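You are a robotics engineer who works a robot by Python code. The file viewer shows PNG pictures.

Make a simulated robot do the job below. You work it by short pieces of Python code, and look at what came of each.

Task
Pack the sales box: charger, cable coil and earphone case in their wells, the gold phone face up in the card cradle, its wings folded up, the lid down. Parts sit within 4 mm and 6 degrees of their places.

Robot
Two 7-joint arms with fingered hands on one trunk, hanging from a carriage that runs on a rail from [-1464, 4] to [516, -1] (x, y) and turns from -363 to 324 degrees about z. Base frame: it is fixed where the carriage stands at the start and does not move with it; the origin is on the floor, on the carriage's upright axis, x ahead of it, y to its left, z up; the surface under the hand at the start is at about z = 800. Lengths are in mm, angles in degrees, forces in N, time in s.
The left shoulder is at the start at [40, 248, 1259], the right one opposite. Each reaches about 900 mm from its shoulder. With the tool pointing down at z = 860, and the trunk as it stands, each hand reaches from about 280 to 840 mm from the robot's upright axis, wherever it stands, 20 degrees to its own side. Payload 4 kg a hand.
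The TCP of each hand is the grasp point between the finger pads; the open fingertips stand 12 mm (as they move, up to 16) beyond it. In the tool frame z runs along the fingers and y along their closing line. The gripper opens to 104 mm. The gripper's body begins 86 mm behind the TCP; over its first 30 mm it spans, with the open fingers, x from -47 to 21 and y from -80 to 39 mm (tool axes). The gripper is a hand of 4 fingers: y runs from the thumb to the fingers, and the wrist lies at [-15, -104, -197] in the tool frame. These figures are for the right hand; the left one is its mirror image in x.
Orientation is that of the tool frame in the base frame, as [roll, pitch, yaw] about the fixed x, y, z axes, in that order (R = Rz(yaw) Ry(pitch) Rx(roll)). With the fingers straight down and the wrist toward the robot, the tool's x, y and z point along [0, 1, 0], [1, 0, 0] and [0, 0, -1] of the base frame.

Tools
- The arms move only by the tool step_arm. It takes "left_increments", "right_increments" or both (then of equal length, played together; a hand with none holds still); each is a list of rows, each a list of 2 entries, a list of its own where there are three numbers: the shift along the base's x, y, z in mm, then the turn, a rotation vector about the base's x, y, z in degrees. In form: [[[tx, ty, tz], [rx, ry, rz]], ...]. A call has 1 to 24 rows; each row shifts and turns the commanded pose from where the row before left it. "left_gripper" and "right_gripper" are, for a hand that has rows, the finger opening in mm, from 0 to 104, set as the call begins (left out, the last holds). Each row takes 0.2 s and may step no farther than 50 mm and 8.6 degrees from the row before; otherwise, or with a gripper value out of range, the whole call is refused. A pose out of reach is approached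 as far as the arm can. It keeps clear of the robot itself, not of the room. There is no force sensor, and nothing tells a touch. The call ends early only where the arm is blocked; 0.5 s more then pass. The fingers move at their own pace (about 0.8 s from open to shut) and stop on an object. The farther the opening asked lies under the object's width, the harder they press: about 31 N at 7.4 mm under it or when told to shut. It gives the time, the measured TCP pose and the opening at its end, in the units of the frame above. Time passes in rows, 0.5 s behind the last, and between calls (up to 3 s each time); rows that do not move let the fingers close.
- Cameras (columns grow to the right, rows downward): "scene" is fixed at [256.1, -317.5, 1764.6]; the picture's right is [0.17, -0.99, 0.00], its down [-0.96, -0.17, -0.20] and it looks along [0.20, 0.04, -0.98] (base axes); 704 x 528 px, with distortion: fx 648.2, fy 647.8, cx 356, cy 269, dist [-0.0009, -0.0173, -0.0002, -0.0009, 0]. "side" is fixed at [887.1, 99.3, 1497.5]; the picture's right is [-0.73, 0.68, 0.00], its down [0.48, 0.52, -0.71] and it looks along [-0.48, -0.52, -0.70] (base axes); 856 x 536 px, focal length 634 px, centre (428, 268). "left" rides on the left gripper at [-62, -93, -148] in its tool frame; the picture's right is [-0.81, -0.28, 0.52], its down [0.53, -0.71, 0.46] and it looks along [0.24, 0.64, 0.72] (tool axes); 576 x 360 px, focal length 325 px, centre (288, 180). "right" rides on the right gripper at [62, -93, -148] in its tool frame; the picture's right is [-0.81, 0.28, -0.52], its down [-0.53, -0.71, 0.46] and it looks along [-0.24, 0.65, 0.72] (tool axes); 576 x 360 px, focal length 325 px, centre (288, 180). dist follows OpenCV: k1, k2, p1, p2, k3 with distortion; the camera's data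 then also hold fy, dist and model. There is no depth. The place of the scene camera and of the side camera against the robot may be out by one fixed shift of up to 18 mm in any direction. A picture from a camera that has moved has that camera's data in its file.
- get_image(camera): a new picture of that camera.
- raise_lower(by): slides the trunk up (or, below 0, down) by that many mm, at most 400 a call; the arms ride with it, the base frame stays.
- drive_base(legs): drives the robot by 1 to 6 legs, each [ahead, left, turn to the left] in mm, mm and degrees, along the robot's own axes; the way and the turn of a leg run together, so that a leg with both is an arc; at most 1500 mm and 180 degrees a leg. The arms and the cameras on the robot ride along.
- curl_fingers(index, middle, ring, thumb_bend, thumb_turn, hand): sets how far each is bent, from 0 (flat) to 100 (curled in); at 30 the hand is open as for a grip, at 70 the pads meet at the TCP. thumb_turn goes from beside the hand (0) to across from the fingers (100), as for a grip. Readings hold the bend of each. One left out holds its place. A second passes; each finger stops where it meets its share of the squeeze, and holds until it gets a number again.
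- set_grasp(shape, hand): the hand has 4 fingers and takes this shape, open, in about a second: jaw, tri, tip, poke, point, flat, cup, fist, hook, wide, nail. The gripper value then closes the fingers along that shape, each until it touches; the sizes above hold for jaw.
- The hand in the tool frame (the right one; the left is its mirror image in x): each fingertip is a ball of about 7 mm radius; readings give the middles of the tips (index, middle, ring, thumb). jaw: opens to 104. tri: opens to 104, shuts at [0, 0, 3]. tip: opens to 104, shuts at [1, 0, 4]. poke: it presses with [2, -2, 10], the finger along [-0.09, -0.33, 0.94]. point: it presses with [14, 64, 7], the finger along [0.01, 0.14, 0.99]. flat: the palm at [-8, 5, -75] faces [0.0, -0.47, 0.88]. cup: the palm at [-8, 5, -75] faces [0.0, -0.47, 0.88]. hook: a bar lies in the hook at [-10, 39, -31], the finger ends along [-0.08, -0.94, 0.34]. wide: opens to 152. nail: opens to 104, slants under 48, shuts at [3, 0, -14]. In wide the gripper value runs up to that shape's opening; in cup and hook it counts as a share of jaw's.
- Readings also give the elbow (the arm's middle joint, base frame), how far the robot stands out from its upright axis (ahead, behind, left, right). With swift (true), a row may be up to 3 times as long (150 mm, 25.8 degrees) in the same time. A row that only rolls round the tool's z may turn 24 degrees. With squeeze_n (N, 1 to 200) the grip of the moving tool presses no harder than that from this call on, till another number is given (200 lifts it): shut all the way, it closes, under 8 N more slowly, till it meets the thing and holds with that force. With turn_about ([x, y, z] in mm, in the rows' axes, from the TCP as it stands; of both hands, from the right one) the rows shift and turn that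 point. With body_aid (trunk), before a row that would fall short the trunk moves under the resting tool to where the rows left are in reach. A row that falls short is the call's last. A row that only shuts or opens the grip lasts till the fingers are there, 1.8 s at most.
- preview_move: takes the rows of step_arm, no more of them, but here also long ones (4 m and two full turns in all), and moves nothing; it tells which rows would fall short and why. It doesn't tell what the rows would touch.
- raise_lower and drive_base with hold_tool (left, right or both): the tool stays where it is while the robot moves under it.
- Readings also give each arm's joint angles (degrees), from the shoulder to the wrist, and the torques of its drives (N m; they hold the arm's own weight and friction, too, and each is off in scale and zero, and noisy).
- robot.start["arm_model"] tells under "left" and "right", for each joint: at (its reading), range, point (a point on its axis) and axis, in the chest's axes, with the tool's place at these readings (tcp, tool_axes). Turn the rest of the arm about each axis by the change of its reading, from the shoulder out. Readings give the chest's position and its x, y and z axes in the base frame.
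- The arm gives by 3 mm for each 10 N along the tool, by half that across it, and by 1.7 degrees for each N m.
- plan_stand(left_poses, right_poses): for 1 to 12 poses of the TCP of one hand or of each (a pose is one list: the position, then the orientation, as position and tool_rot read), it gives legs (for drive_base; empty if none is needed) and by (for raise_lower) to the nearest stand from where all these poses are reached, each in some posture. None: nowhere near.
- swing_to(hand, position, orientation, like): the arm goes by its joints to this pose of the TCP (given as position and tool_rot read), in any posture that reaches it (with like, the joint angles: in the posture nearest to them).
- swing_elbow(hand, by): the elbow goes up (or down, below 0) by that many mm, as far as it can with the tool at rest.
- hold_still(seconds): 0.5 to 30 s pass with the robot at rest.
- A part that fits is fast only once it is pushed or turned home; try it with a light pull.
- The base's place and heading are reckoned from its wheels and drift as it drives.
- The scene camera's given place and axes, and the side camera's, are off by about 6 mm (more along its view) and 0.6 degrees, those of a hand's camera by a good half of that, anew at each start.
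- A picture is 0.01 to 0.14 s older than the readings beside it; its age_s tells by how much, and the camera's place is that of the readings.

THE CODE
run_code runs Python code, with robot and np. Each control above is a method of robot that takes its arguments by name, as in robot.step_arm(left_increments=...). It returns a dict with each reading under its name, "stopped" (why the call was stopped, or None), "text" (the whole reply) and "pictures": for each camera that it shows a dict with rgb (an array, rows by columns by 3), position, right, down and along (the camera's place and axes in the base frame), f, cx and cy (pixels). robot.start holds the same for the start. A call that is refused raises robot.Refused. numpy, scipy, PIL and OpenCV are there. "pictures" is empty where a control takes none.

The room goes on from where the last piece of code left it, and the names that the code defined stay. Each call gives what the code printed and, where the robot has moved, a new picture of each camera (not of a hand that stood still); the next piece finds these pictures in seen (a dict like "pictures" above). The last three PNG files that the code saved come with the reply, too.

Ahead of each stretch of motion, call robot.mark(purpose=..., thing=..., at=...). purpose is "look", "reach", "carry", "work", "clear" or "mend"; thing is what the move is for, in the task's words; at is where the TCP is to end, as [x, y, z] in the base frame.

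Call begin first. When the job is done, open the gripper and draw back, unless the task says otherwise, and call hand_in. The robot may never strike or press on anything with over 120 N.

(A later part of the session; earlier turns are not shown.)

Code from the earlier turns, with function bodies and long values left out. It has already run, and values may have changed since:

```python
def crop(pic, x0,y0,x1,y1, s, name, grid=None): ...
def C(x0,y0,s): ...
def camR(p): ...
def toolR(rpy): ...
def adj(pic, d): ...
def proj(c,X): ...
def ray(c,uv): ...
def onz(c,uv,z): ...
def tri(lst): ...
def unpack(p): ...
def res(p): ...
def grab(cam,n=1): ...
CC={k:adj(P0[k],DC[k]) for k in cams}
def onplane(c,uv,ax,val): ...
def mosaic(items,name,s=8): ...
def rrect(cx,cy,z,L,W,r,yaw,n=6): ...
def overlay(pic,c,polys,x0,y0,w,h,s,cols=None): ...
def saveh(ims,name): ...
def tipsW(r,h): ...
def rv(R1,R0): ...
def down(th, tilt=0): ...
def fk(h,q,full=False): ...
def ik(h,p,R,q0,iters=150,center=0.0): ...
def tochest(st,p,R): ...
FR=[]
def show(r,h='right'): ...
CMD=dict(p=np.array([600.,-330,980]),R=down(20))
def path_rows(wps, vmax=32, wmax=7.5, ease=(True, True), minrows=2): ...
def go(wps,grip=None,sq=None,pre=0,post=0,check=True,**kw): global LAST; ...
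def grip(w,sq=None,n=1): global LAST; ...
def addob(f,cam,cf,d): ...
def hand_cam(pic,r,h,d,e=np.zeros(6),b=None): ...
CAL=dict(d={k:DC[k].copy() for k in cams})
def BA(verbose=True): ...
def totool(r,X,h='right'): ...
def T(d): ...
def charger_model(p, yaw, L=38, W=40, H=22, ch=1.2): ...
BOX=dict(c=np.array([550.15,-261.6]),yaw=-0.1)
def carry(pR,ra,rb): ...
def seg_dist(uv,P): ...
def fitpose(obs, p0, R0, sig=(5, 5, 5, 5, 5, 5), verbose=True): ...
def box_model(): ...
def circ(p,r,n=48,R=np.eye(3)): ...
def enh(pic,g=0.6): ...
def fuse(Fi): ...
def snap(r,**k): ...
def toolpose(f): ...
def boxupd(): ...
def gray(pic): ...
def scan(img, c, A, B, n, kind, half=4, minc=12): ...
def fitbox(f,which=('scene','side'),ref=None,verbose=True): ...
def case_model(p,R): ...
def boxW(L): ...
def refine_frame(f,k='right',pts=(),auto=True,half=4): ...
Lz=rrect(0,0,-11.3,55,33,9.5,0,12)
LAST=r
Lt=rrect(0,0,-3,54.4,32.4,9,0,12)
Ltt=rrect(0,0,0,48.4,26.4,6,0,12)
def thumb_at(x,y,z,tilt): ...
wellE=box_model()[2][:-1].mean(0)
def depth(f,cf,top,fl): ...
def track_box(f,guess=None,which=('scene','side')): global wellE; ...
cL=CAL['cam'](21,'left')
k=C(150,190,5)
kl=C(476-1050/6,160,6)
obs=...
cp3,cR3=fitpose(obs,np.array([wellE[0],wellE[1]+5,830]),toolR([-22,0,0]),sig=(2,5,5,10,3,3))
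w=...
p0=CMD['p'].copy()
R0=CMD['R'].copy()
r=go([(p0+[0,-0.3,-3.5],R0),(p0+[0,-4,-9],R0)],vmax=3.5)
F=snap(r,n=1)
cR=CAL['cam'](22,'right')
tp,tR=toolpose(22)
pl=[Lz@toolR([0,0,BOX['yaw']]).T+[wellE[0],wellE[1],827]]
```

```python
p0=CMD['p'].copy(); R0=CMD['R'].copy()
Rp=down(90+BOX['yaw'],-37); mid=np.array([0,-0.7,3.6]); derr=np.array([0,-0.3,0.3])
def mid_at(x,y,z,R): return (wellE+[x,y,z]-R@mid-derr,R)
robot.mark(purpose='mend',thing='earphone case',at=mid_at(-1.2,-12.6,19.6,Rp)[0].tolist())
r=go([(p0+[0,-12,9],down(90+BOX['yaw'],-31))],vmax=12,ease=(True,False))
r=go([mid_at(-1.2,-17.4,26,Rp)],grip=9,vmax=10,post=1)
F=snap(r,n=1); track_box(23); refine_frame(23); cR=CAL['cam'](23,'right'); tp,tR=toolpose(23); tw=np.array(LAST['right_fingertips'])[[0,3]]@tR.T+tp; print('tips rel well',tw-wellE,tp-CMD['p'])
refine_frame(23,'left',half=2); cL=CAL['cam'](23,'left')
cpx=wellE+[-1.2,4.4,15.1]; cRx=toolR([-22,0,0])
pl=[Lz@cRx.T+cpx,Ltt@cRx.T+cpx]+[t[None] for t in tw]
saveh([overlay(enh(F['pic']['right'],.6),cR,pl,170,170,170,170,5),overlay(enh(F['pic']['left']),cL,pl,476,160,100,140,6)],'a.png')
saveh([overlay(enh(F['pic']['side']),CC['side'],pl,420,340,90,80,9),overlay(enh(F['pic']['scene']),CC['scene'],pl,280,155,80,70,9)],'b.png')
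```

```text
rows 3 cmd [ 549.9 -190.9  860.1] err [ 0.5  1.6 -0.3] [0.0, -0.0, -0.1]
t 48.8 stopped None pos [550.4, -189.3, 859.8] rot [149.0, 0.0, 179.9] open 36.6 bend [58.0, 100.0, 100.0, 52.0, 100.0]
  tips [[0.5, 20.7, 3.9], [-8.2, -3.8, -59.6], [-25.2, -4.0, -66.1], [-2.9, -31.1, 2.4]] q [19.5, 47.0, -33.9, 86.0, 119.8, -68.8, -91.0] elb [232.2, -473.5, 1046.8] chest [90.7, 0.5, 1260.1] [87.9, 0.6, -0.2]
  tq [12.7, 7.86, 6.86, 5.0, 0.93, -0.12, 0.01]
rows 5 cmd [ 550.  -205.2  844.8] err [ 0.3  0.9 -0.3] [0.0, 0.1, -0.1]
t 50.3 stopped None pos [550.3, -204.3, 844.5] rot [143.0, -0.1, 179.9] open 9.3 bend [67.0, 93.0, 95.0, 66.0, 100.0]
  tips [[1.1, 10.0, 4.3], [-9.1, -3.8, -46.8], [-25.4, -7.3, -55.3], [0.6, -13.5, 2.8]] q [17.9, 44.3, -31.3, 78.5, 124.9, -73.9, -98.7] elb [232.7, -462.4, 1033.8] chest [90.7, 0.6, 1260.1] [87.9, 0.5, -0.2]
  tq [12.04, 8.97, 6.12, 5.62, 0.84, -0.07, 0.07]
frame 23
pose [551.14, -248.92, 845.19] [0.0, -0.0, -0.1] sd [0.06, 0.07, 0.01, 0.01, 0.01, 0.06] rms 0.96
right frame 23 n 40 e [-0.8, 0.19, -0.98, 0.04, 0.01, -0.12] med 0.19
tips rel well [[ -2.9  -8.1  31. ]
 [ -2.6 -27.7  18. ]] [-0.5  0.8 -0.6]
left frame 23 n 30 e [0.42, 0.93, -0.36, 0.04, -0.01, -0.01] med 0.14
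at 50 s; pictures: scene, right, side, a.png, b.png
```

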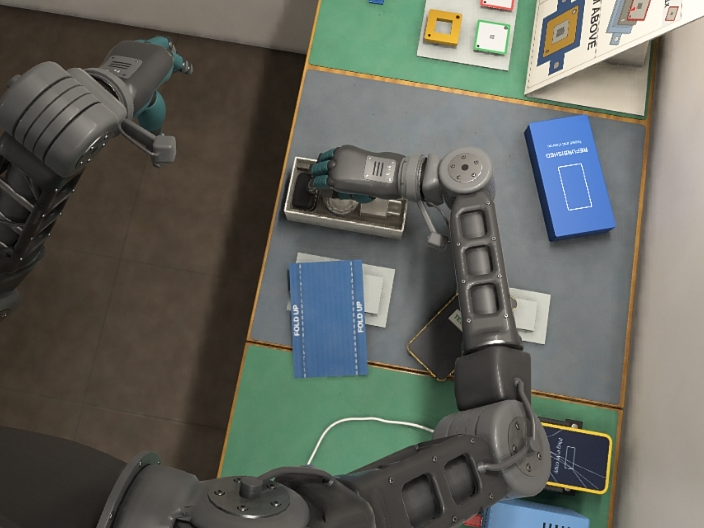

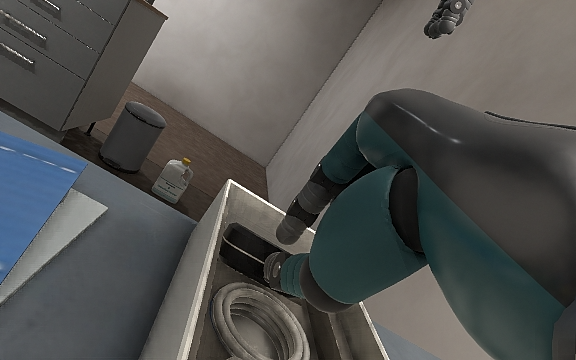

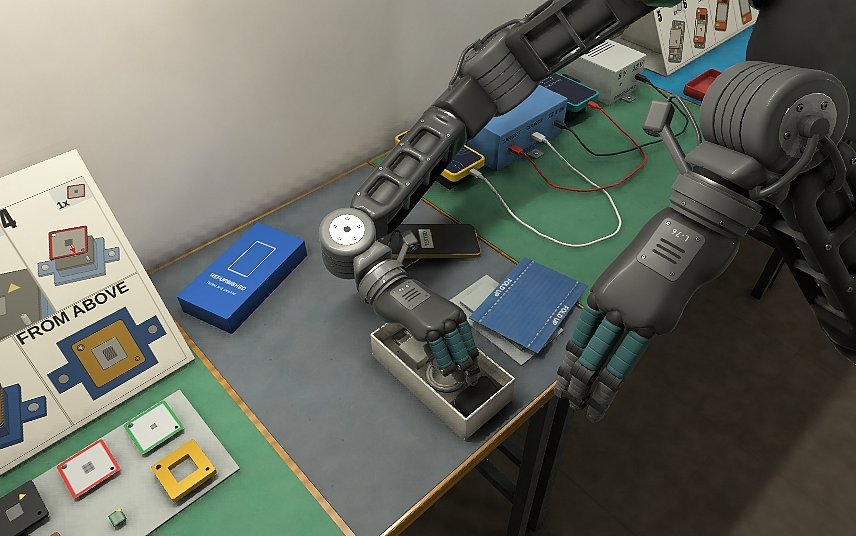

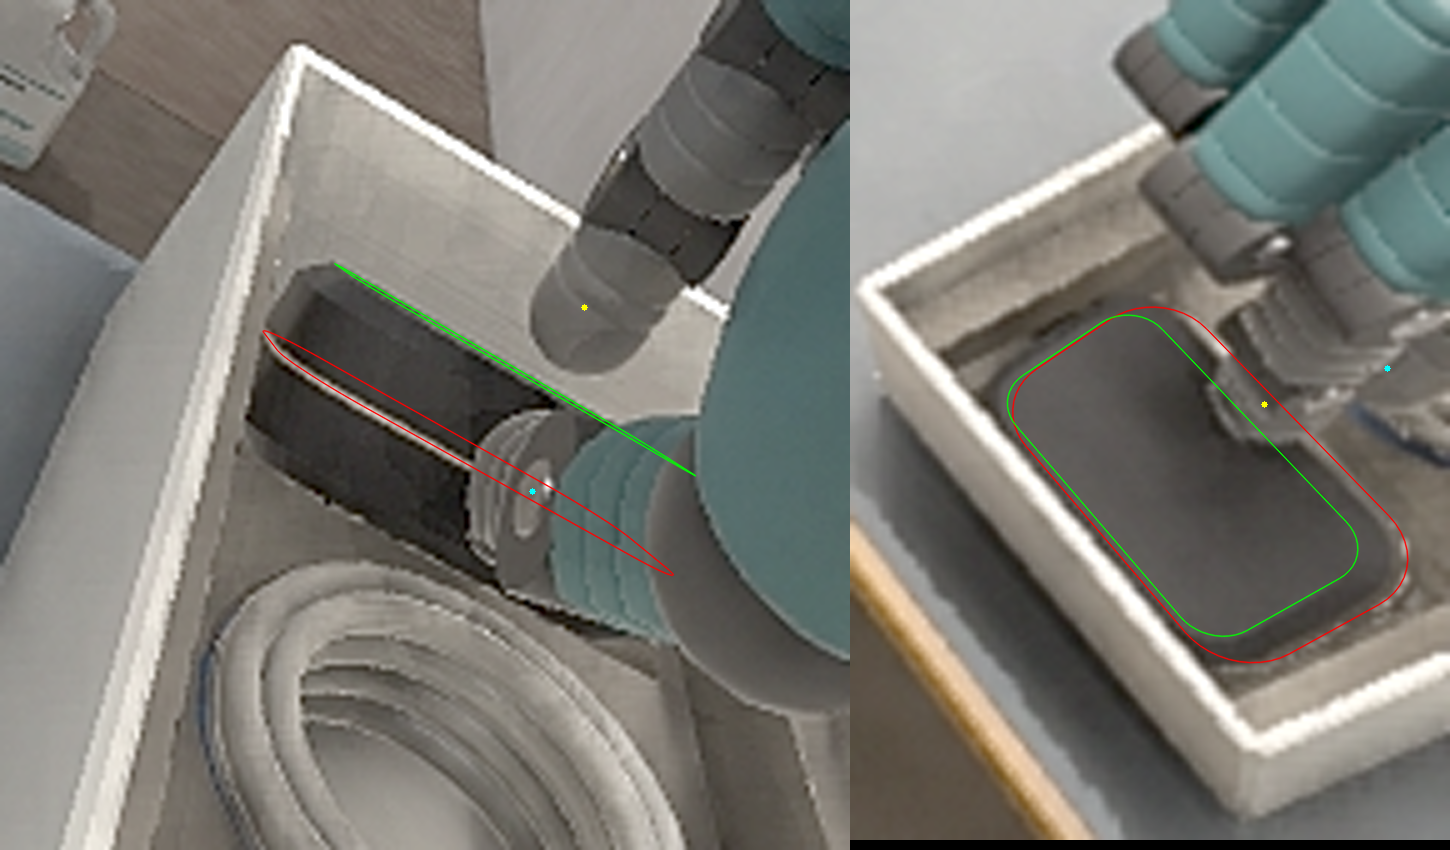

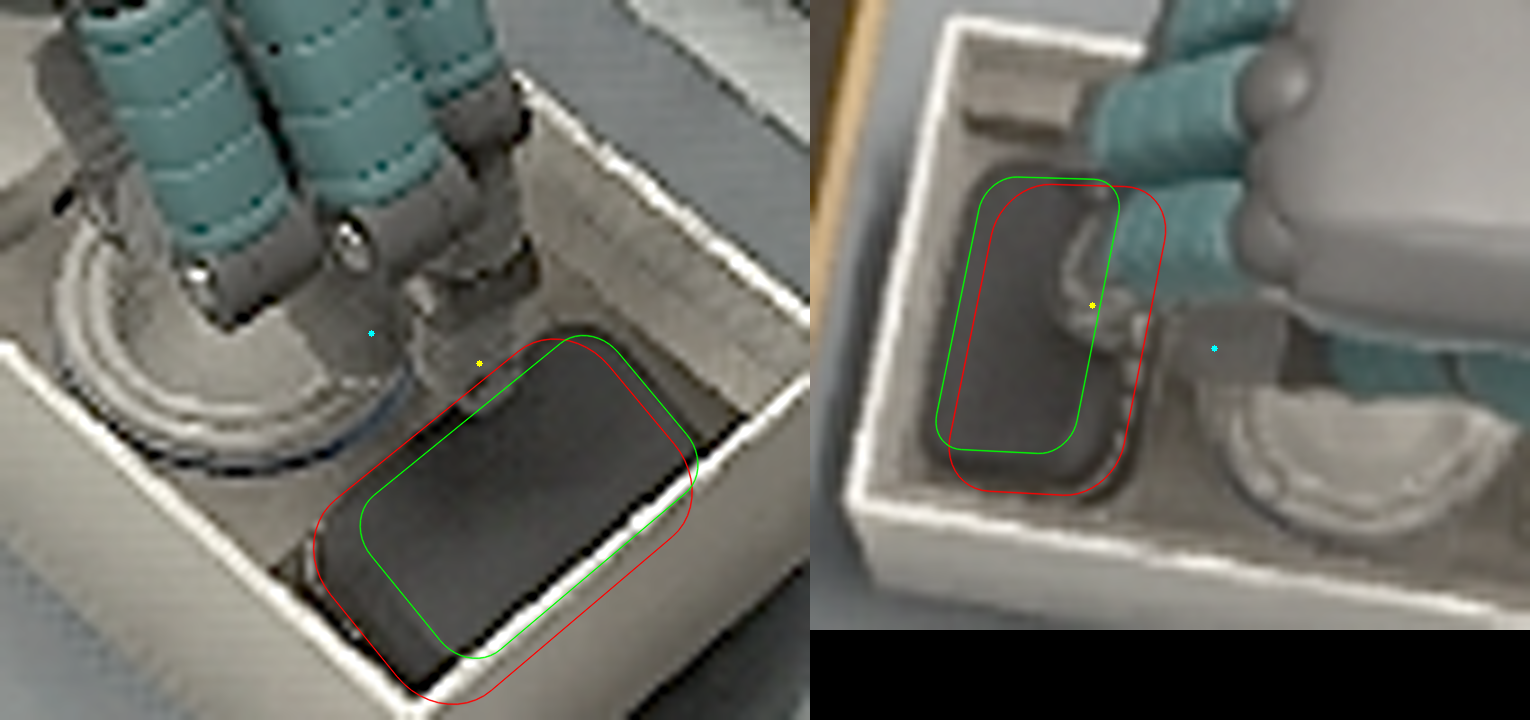

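```python
p0=CMD['p'].copy()
r=go([(p0+[1.2,5.2,-4.7],Rp)],vmax=4)
r=grip(0,sq=6)
def case_now(f,guess=None):
    global cR,cL,tp,tR,tw
    track_box(f,guess); refine_frame(f); cR=CAL['cam'](f,'right'); tp,tR=toolpose(f); tw=np.array(LAST['right_fingertips'])[[0,3]]@tR.T+tp; print('tips rel well',tw-wellE,tp-CMD['p'])
    refine_frame(f,'left',half=2); cL=CAL['cam'](f,'left'); F=FR[f]
    cpx=wellE+[-1.2,4.4,15.1]; cRx=toolR([-22,0,0]); pl=[Lz@cRx.T+cpx,Ltt@cRx.T+cpx]+[t[None] for t in tw]
    saveh([overlay(enh(F['pic']['right'],.6),cR,pl,180,170,160,160,6),overlay(enh(F['pic']['left']),cL,pl,476,160,100,140,7)],'a.png')
F=snap(r,n=1); case_now(24)
```

```text
rows 4 cmd [ 551.2 -200.   840.1] err [1.1 0.5 1.7] [-0.1, 0.0, -0.2]
t 51.4 stopped None pos [552.3, -199.5, 841.8] rot [143.1, 0.0, 179.8] open 9.5 bend [66.0, 93.0, 95.0, 66.0, 100.0]
  tips [[1.1, 10.0, 4.3], [-9.1, -3.8, -46.8], [-25.0, -7.3, -54.7], [0.6, -13.5, 2.8]] q [18.1, 43.5, -31.7, 78.1, 124.3, -73.6, -98.7] elb [231.1, -459.1, 1034.0] chest [90.8, 0.5, 1260.1] [87.9, 0.5, -0.2]
  tq [11.95, 8.12, 6.22, 5.55, 0.82, -0.09, 0.03]
t 52.3 stopped None pos [552.2, -199.6, 842.2] rot [142.9, -0.1, 179.8] open 0.3 bend [68.0, 93.0, 95.0, 71.0, 100.0]
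  tips [[0.4, 5.8, 3.9], [-9.1, -3.8, -46.8], [-25.3, -6.4, -55.9], [0.2, -7.0, 2.9]] q [18.1, 43.5, -31.6, 78.1, 124.4, -73.6, -98.7] elb [231.1, -459.1, 1034.0] chest [90.8, 0.5, 1260.1] [87.9, 0.5, -0.2]
  tq [11.9, 8.26, 5.73, 5.18, 0.64, -0.08, 0.05]
  err [1.  0.4 2.1]
frame 24
pose [551.16, -248.93, 845.19] [0.0, 0.0, -0.07] sd [0.06, 0.07, 0.01, 0.01, 0.01, 0.06] rms 0.76
right frame 24 n 38 e [-1.14, 0.79, -1.5, 0.04, 0.04, 1.01] med 0.5
tips rel well [[ -0.9  -5.6  25.2]
 [ -0.6 -16.4  18.3]] [-0.3  1.7  0.5]
left frame 24 n 26 e [0.4, 0.88, -0.33, 0.04, -0.01, -0.0] med 0.18
at 52 s; pictures: scene, right, side, a.png
```

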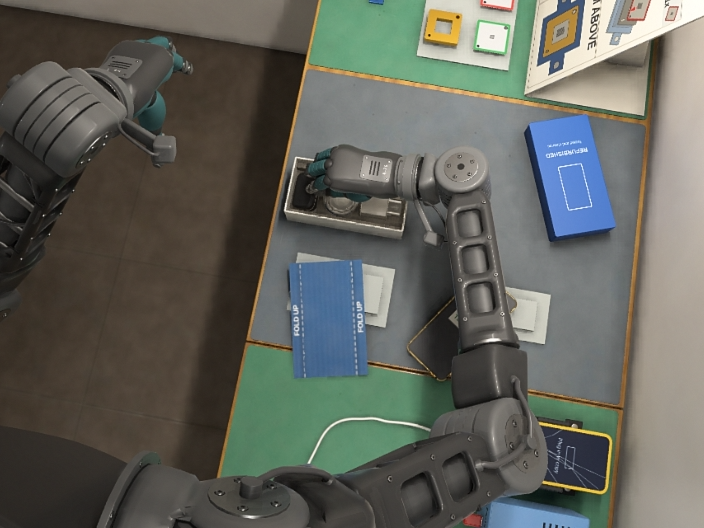

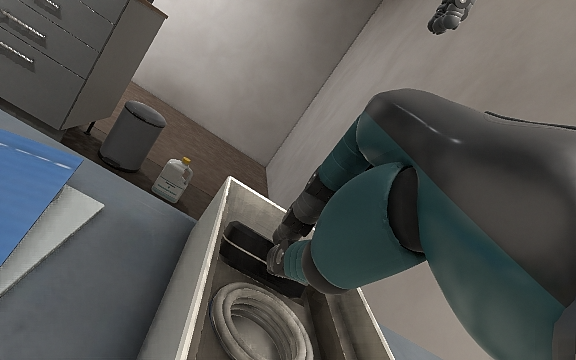

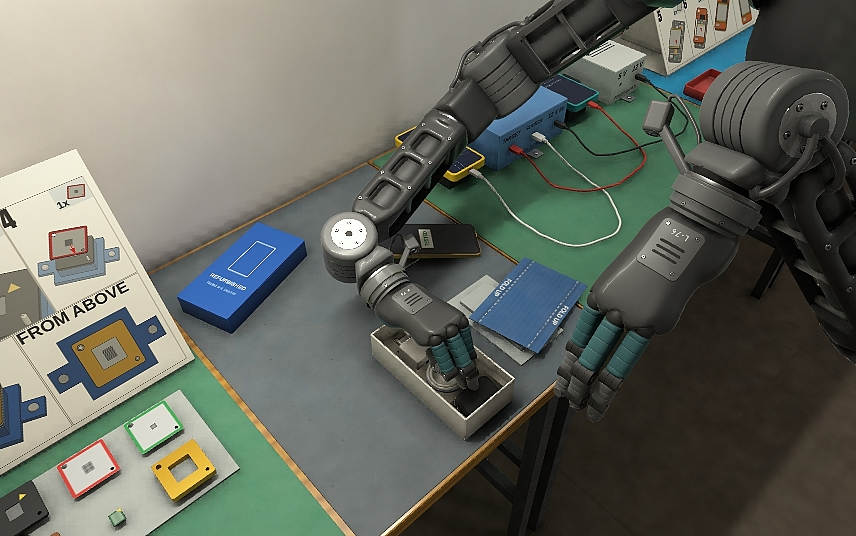

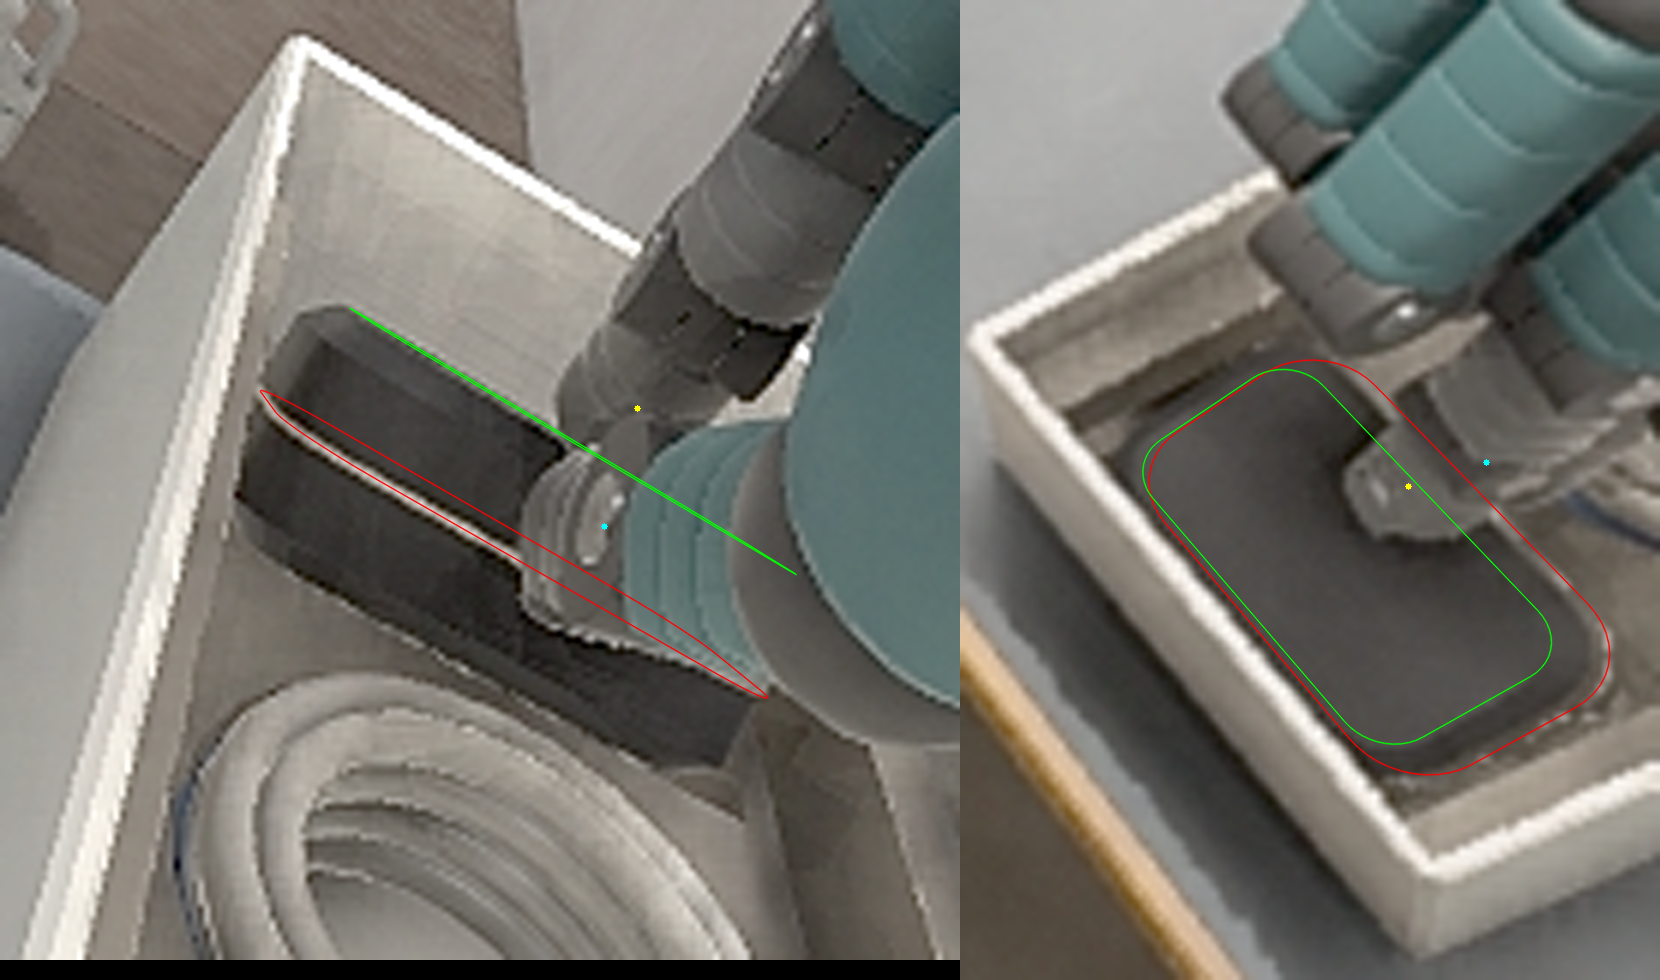

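```python
r=robot.curl_fingers(thumb_bend=65,hand='right'); LAST=r; show(r)
p0=CMD['p'].copy()
robot.mark(purpose='mend',thing='earphone case',at=(p0+[0,-2,-3]).tolist())
r=go([(p0+[0,-0.5,-1.8],Rp),(p0+[0,-2.3,-3],Rp)],vmax=2)
F=snap(r,n=1); case_now(25)
```

```text
t 53.3 stopped None pos [552.2, -199.5, 842.1] rot [142.9, -0.1, 179.8] open 6.1 bend [68.0, 93.0, 95.0, 66.0, 100.0]
  tips [[1.8, 6.2, 5.4], [-9.1, -3.8, -46.8], [-24.9, -7.7, -54.6], [-1.9, -14.8, 3.1]] q [18.1, 43.5, -31.6, 78.1, 124.4, -73.6, -98.7] elb [231.1, -459.1, 1034.0] chest [90.8, 0.5, 1260.1] [87.9, 0.5, -0.2]
  tq [12.05, 8.37, 5.99, 5.01, 0.65, -0.08, 0.04]
rows 4 cmd [ 551.2 -202.3  837.1] err [0.8 0.9 2.8] [0.2, 0.1, 0.0]
t 54.6 stopped None pos [552.0, -201.4, 839.9] rot [142.8, -0.1, -180.0] open 8.1 bend [66.0, 93.0, 95.0, 65.0, 100.0]
  tips [[1.0, 7.3, 4.5], [-8.9, -3.2, -46.4], [-24.9, -7.7, -54.6], [-1.9, -14.8, 3.1]] q [18.2, 43.3, -31.6, 77.4, 124.4, -74.1, -99.2] elb [231.3, -460.5, 1032.1] chest [90.9, 0.6, 1260.1] [87.9, 0.5, -0.2]
  tq [11.34, 9.16, 5.24, 3.62, -0.18, 0.23, -0.05]
frame 25
pose [551.26, -249.01, 845.19] [0.0, 0.0, -0.1] sd [0.06, 0.07, 0.01, 0.01, 0.01, 0.06] rms 0.74
right frame 25 n 40 e [-0.15, 0.38, -0.65, 0.05, 0.03, -0.23] med 0.17
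tips rel well [[ -1.1  -6.4  24.1]
 [  1.7 -24.9  11.8]] [0.1 1.5 2. ]
left frame 25 n 26 e [0.34, 1.03, -0.32, 0.04, -0.01, -0.0] med 0.16
at 55 s; pictures: scene, right, side, a.png
```

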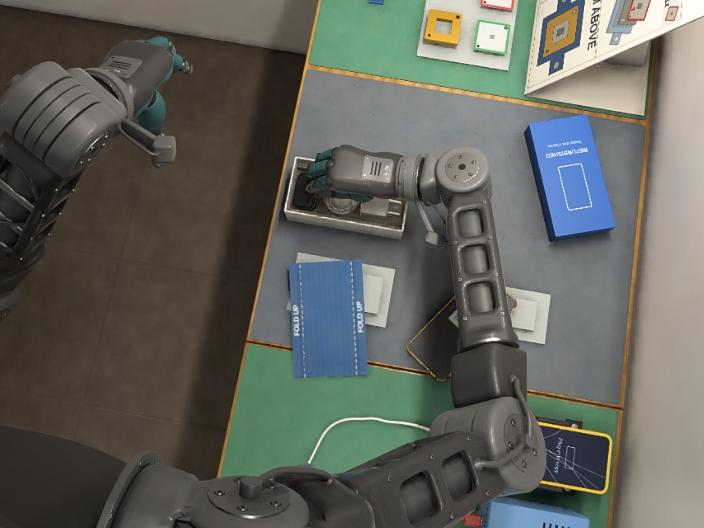

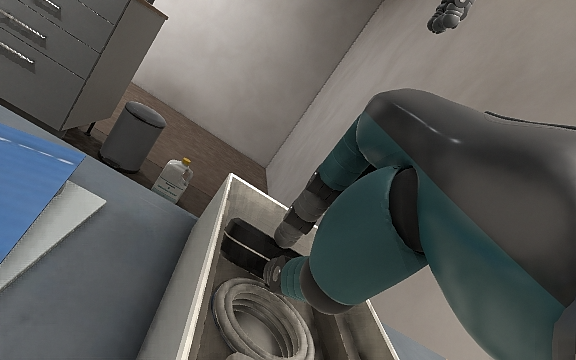

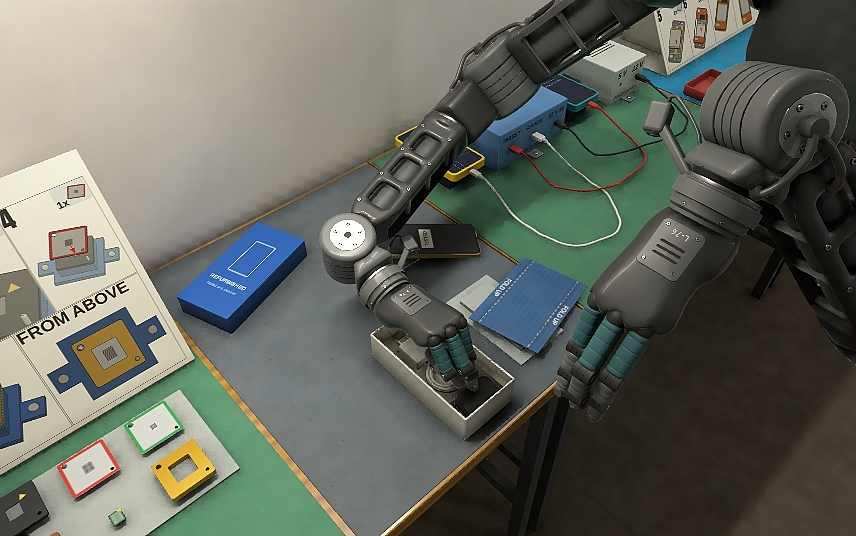

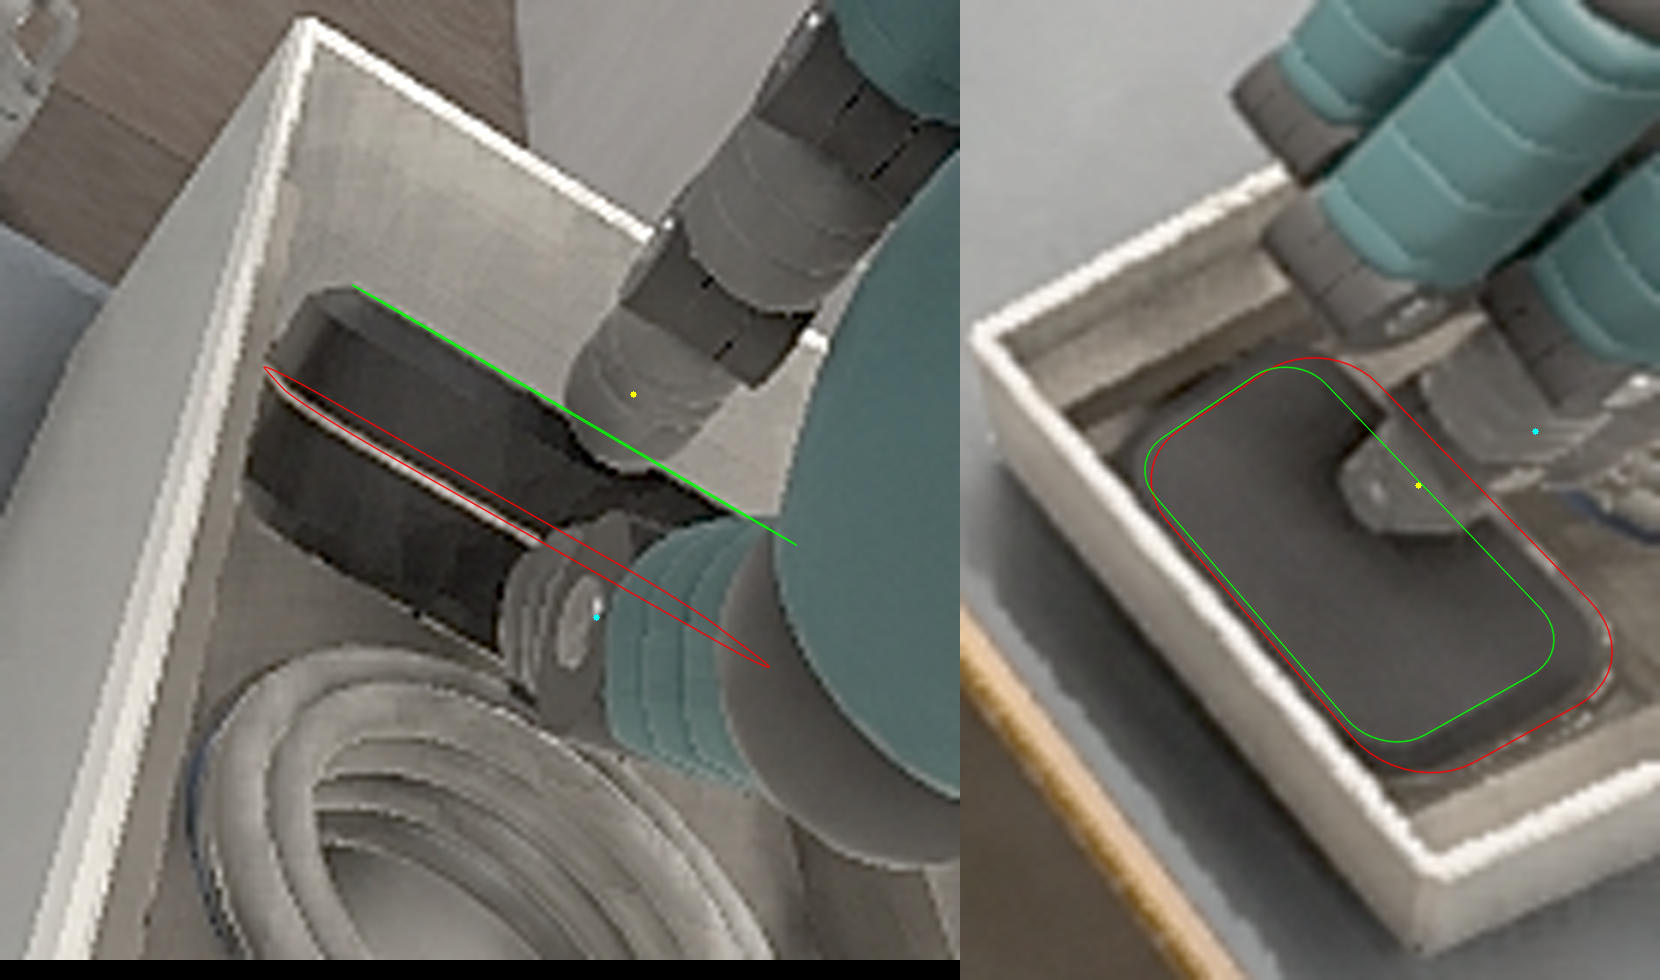

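```python
r=robot.curl_fingers(thumb_bend=67.5,hand='right'); LAST=r; show(r)
p0=CMD['p'].copy()
r=go([(p0+[0,-4,0.3],Rp)],vmax=2)
F=snap(r,n=1); case_now(26)
```

```text
t 55.5 stopped None pos [552.0, -202.1, 839.3] rot [142.8, 0.0, 179.9] open 5.6 bend [64.0, 93.0, 95.0, 68.0, 100.0]
  tips [[0.8, 8.6, 6.2], [-8.9, -3.2, -46.4], [-24.9, -7.7, -54.6], [-0.2, -11.7, 3.1]] q [18.2, 43.3, -31.6, 77.3, 124.4, -74.1, -99.2] elb [231.3, -460.5, 1032.1] chest [90.8, 0.4, 1260.1] [87.9, 0.5, -0.2]
  tq [11.17, 8.77, 5.21, 4.17, 0.14, 0.19, -0.05]
rows 4 cmd [ 551.2 -206.3  837.4] err [0.2 1.3 2.5] [0.2, -0.1, -0.1]
t 56.6 stopped None pos [551.4, -205.0, 839.9] rot [142.8, 0.1, 179.9] open 7.2 bend [62.0, 93.0, 95.0, 68.0, 100.0]
  tips [[0.7, 11.6, 6.5], [-8.9, -3.2, -46.4], [-24.9, -7.7, -54.6], [-0.2, -11.7, 3.1]] q [18.2, 43.4, -31.4, 76.9, 124.5, -74.5, -99.5] elb [231.3, -460.5, 1032.1] chest [90.7, 0.7, 1260.1] [87.9, 0.6, -0.2]
  tq [11.53, 9.31, 5.89, 4.08, 0.19, 0.21, -0.03]
frame 26
pose [551.33, -249.08, 845.19] [0.0, 0.0, -0.08] sd [0.05, 0.07, 0.01, 0.01, 0.01, 0.06] rms 1.34
right frame 26 n 42 e [-0.18, 0.41, -1.3, 0.07, 0.04, -0.11] med 0.27
tips rel well [[ -0.8  -5.2  24.6]
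 [  0.1 -25.8  13.2]] [0.2 2.  1.1]
left frame 26 n 29 e [0.36, 0.99, -0.37, 0.04, -0.01, -0.0] med 0.15
at 57 s; pictures: scene, right, side, a.png
```

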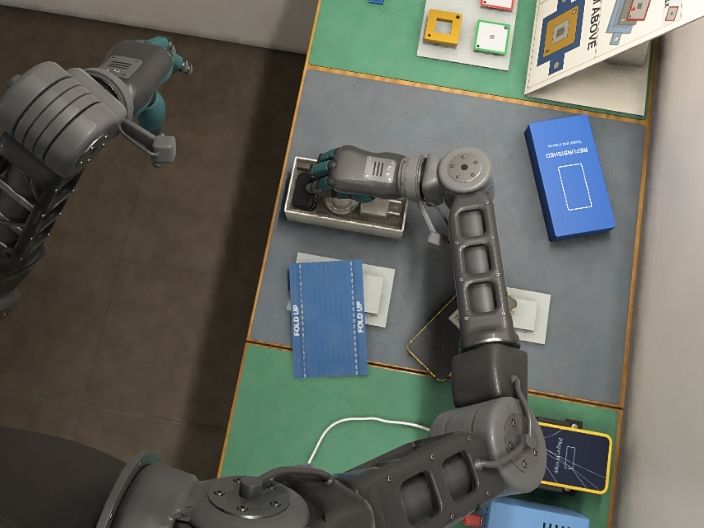

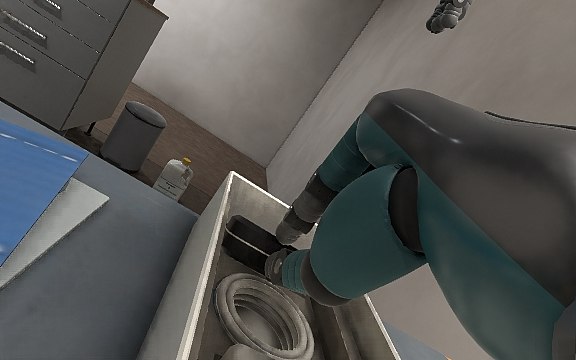

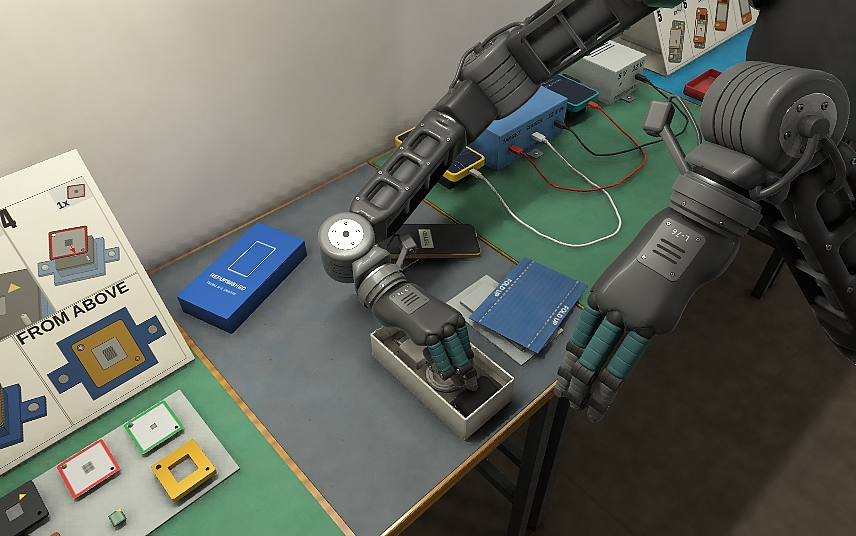

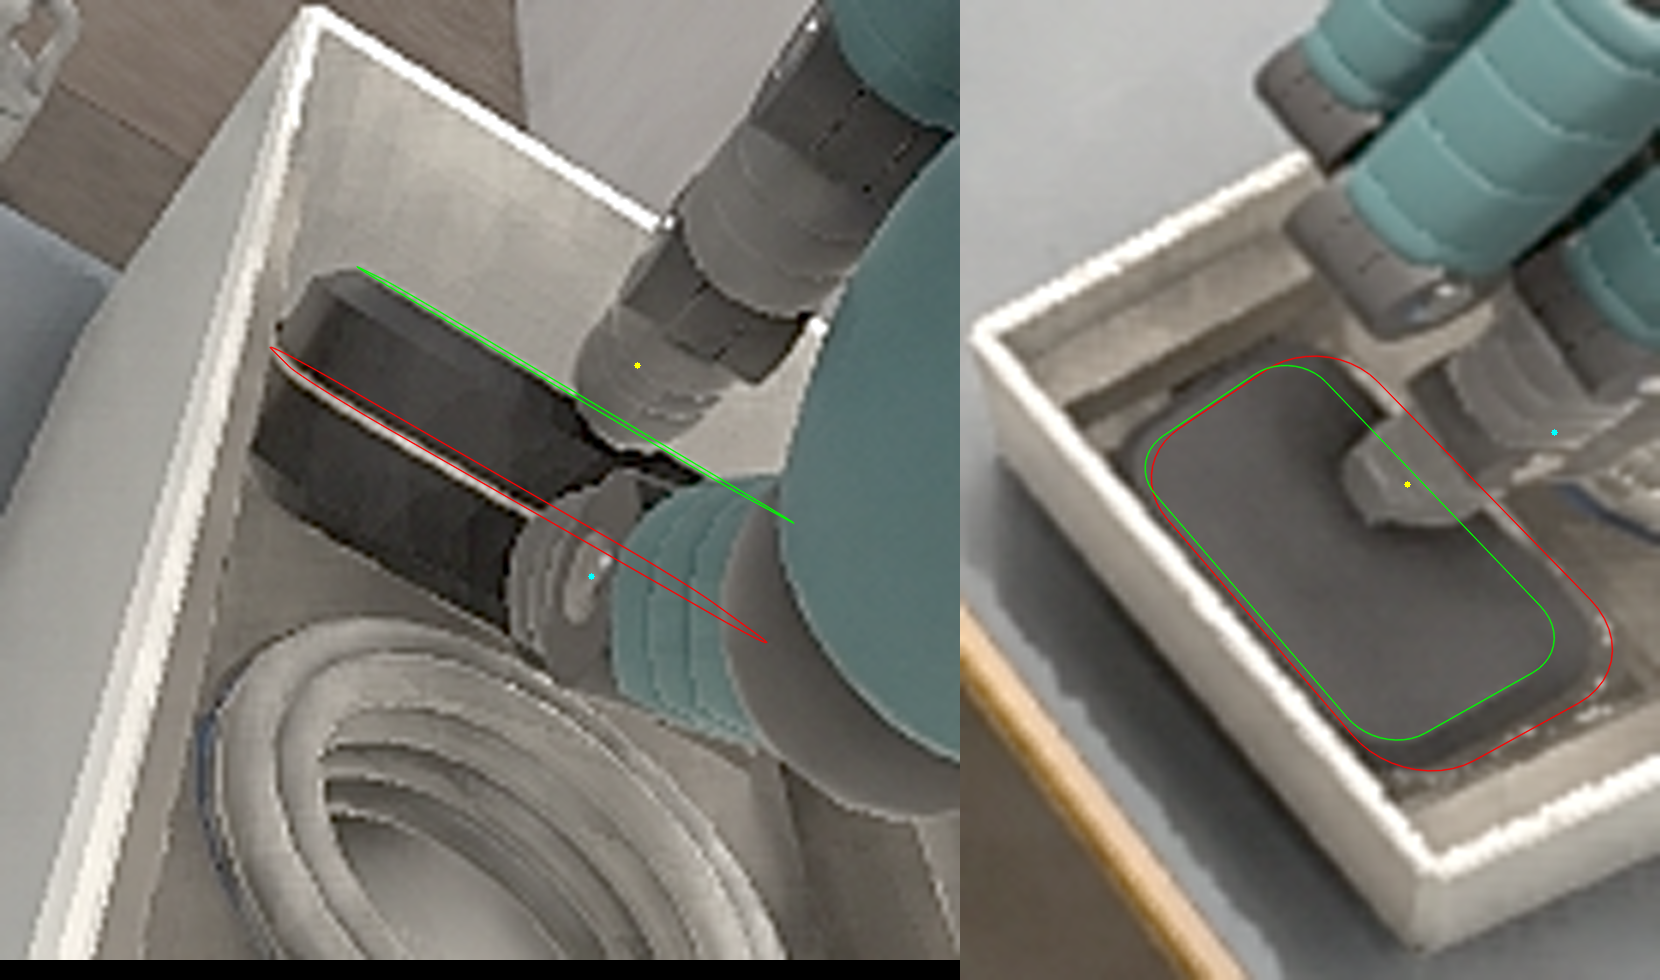

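```python
def force(r,ref,pt=(0,0,4)):
    P,Rt,pts,axs=fk('right',r['right_joint angles'],True); X=P+Rt@np.array(pt)
    J=np.cross(axs,(X-pts)/1000); w=1/np.array([.45,.45,.25,.25,.06,.06,.04])
    d=np.array(ref)-np.array(r['right_joint torques'])
    Fv,res_,_,_=np.linalg.lstsq(J*w[:,None],d*w,rcond=None); return Fv,np.sqrt(np.diag(np.linalg.inv((J*w[:,None]).T@(J*w[:,None]))))
ref=[12.0,8.5,6.17,5.58,0.83,-0.08,0.05]
for f in (24,25,26): print(f,force(FR[f]['r'],ref))
ref=[12.3,8.4,6.9,5.1,0.92,-0.1,0.02]
for f in (21,22): print(f,force(FR[f]['r'],ref,(0,-30,3)))
ref=[12.3,8.3,6.3,5.6,0.88,-0.05,0.05]
for f in (17,18,20): print(f,force(FR[f]['r'],ref,(0,-30,3)))
```

```text
24 (array([ 0.1, -0.1,  1. ]), array([0.2, 0.5, 0.3]))
25 (array([-0.8,  1.5,  4.4]), array([0.2, 0.5, 0.3]))
26 (array([-0.9,  1.6,  2.6]), array([0.2, 0.5, 0.3]))
21 (array([-0.6, -2. ,  2.5]), array([0.2, 0.5, 0.4]))
22 (array([-0.7, -2.4,  3.2]), array([0.2, 0.5, 0.4]))
17 (array([-0.4,  0.1,  0.1]), array([0.3, 0.5, 0.4]))
18 (array([0. , 0.1, 0.7]), array([0.3, 0.5, 0.4]))
20 (array([-0.1, -1. ,  0.2]), array([0.3, 0.5, 0.4]))
at 57 s; pictures: none, as the robot has not moved
```

```python
Rp=down(90+BOX['yaw'],-41)
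tg=wellE+[-0.3,-13.6,23.0]-np.array([0.1,1.0,0.6]); print(tg,CMD['p'])
r=go([(tg,Rp)],vmax=2.5,wmax=2)
F=snap(r,n=1); case_now(27); print(force(r,[12.0,8.5,6.17,5.58,0.85,-0.08,0.05]))
```

```text
[ 551.1 -200.5  838.2] [ 551.2 -206.3  837.4]
rows 4 cmd [ 551.1 -200.5  838.2] err [-0.1 -0.8  0.4] [0.2, 0.3, 0.05]
t 57.9 stopped None pos [551.0, -201.3, 838.6] rot [138.8, -0.3, -180.0] open 6.7 bend [63.0, 93.0, 95.0, 68.0, 100.0]
  tips [[1.2, 9.7, 5.6], [-8.9, -3.2, -46.4], [-24.9, -7.7, -54.6], [-0.2, -11.7, 3.1]] q [17.9, 41.3, -30.4, 74.1, 126.9, -76.6, -101.8] elb [235.1, -449.2, 1026.8] chest [90.8, 0.5, 1260.1] [87.9, 0.5, -0.2]
  tq [12.54, 8.07, 5.57, 5.73, 0.77, -0.13, 0.09]
frame 27
pose [551.21, -248.91, 845.19] [0.0, 0.0, -0.08] sd [0.05, 0.07, 0.01, 0.01, 0.01, 0.06] rms 1.28
right frame 27 n 43 e [0.71, 0.24, -0.95, 0.1, 0.03, -0.09] med 0.17
tips rel well [[ -1.   -3.8  24.8]
 [  0.3 -21.6  12.5]] [ 0.5 -0.1  0.2]
left frame 27 n 29 e [0.28, 1.13, -0.44, 0.04, -0.01, -0.01] med 0.26
(array([ 0.3, -0.9,  0.5]), array([0.2, 0.5, 0.3]))
at 58 s; pictures: scene, right, side, a.png
```

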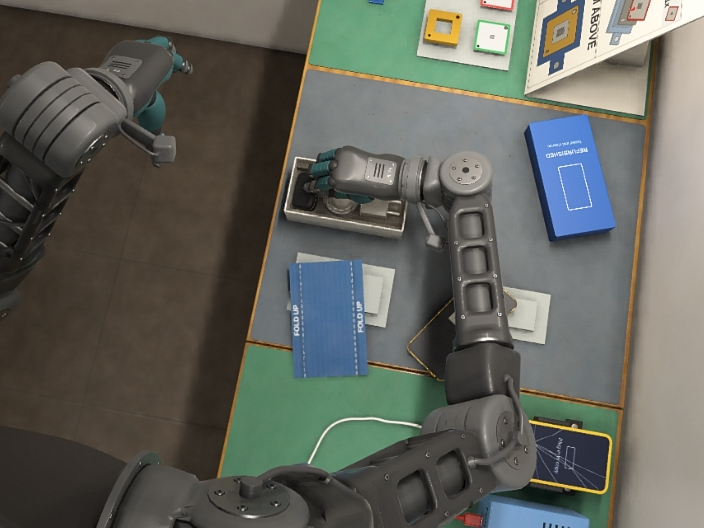

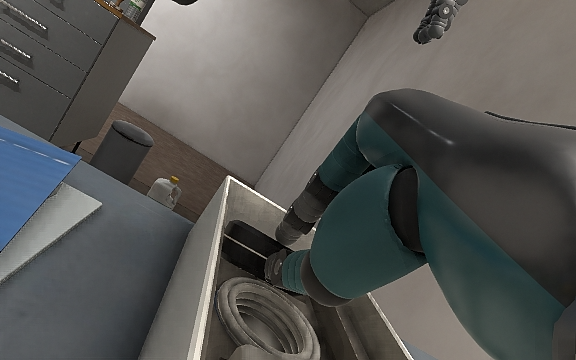

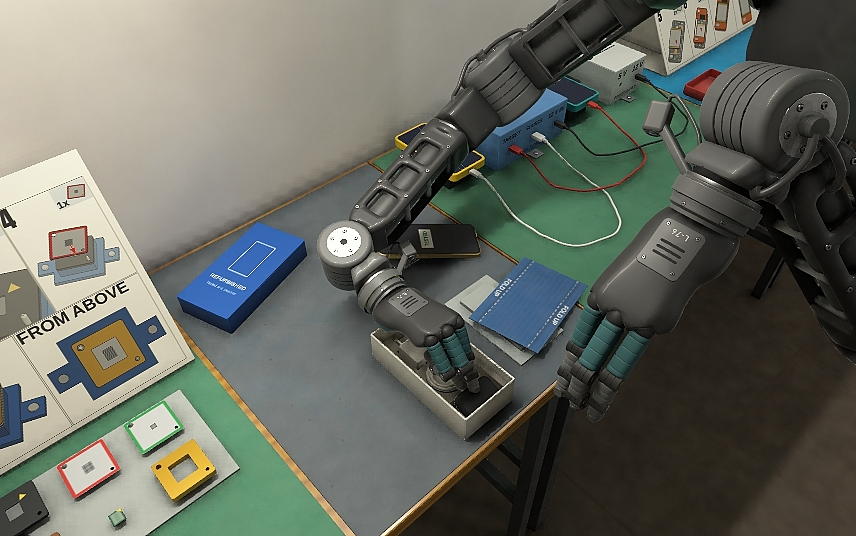

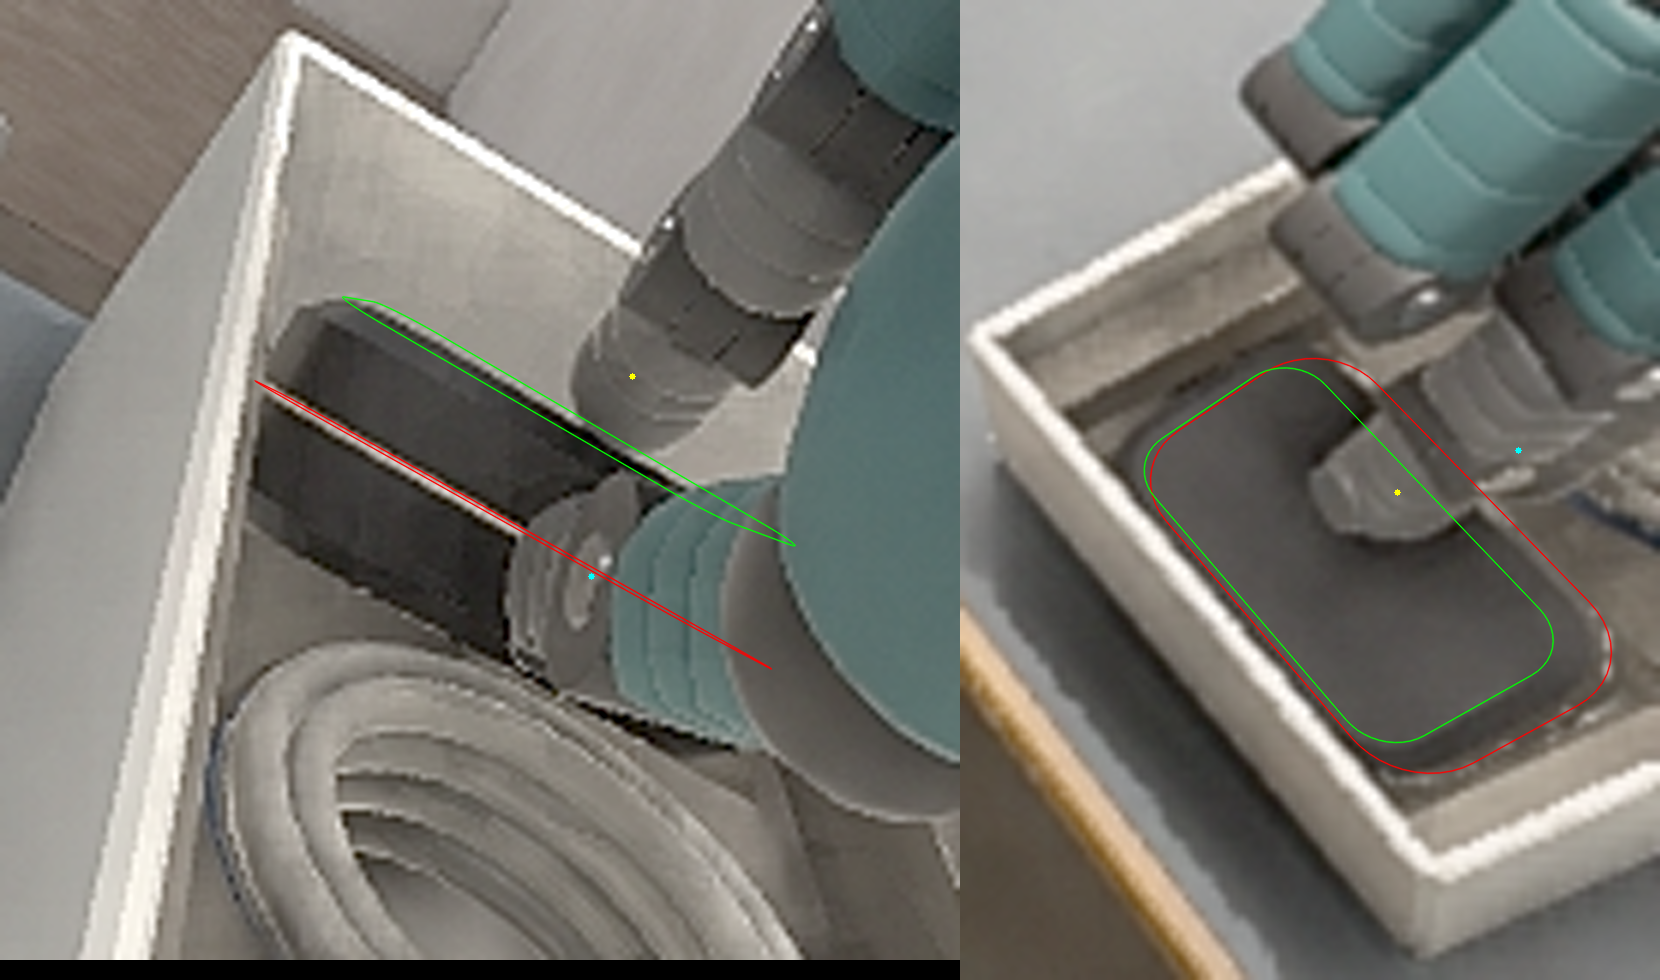

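```python
p0=CMD['p'].copy()
r=go([(p0+[0,0.9,-0.9],Rp)],grip=0,sq=14,minrows=1,ease=(False,False),post=3)
F=snap(r,n=1); case_now(28); print(force(r,[12.0,8.5,6.17,5.58,0.85,-0.08,0.05]))
```

```text
rows 4 cmd [ 551.1 -199.6  837.3] err [ 1.3 -0.1  2.8] [0.1, -0.0, -0.05]
t 58.8 stopped None pos [552.4, -199.7, 840.1] rot [138.9, 0.0, 179.9] open 0.1 bend [67.0, 95.0, 97.0, 69.0, 100.0]
  tips [[0.4, 6.7, 4.7], [-9.0, -2.9, -50.1], [-25.5, -7.3, -58.2], [0.2, -7.6, 2.5]] q [18.0, 41.3, -30.4, 74.2, 126.8, -76.6, -101.7] elb [235.1, -449.2, 1026.8] chest [91.0, 0.2, 1260.1] [87.9, 0.5, -0.2]
  tq [11.28, 8.13, 4.47, 4.96, 0.27, -0.07, -0.01]
frame 28
pose [551.24, -248.82, 845.19] [0.0, 0.0, -0.05] sd [0.05, 0.07, 0.01, 0.01, 0.01, 0.06] rms 0.77
right frame 28 n 44 e [-0.7, 0.1, -1.34, 0.04, 0.01, -0.08] med 0.2
tips rel well [[  0.5  -5.6  24.2]
 [  0.7 -17.9  16.4]] [1.2 0.2 1.8]
left frame 28 n 29 e [0.4, 0.98, -0.32, 0.04, -0.01, -0.0] med 0.15
(array([ 0.5, -1.3,  3.3]), array([0.2, 0.5, 0.3]))
at 59 s; pictures: scene, right, side, a.png
```

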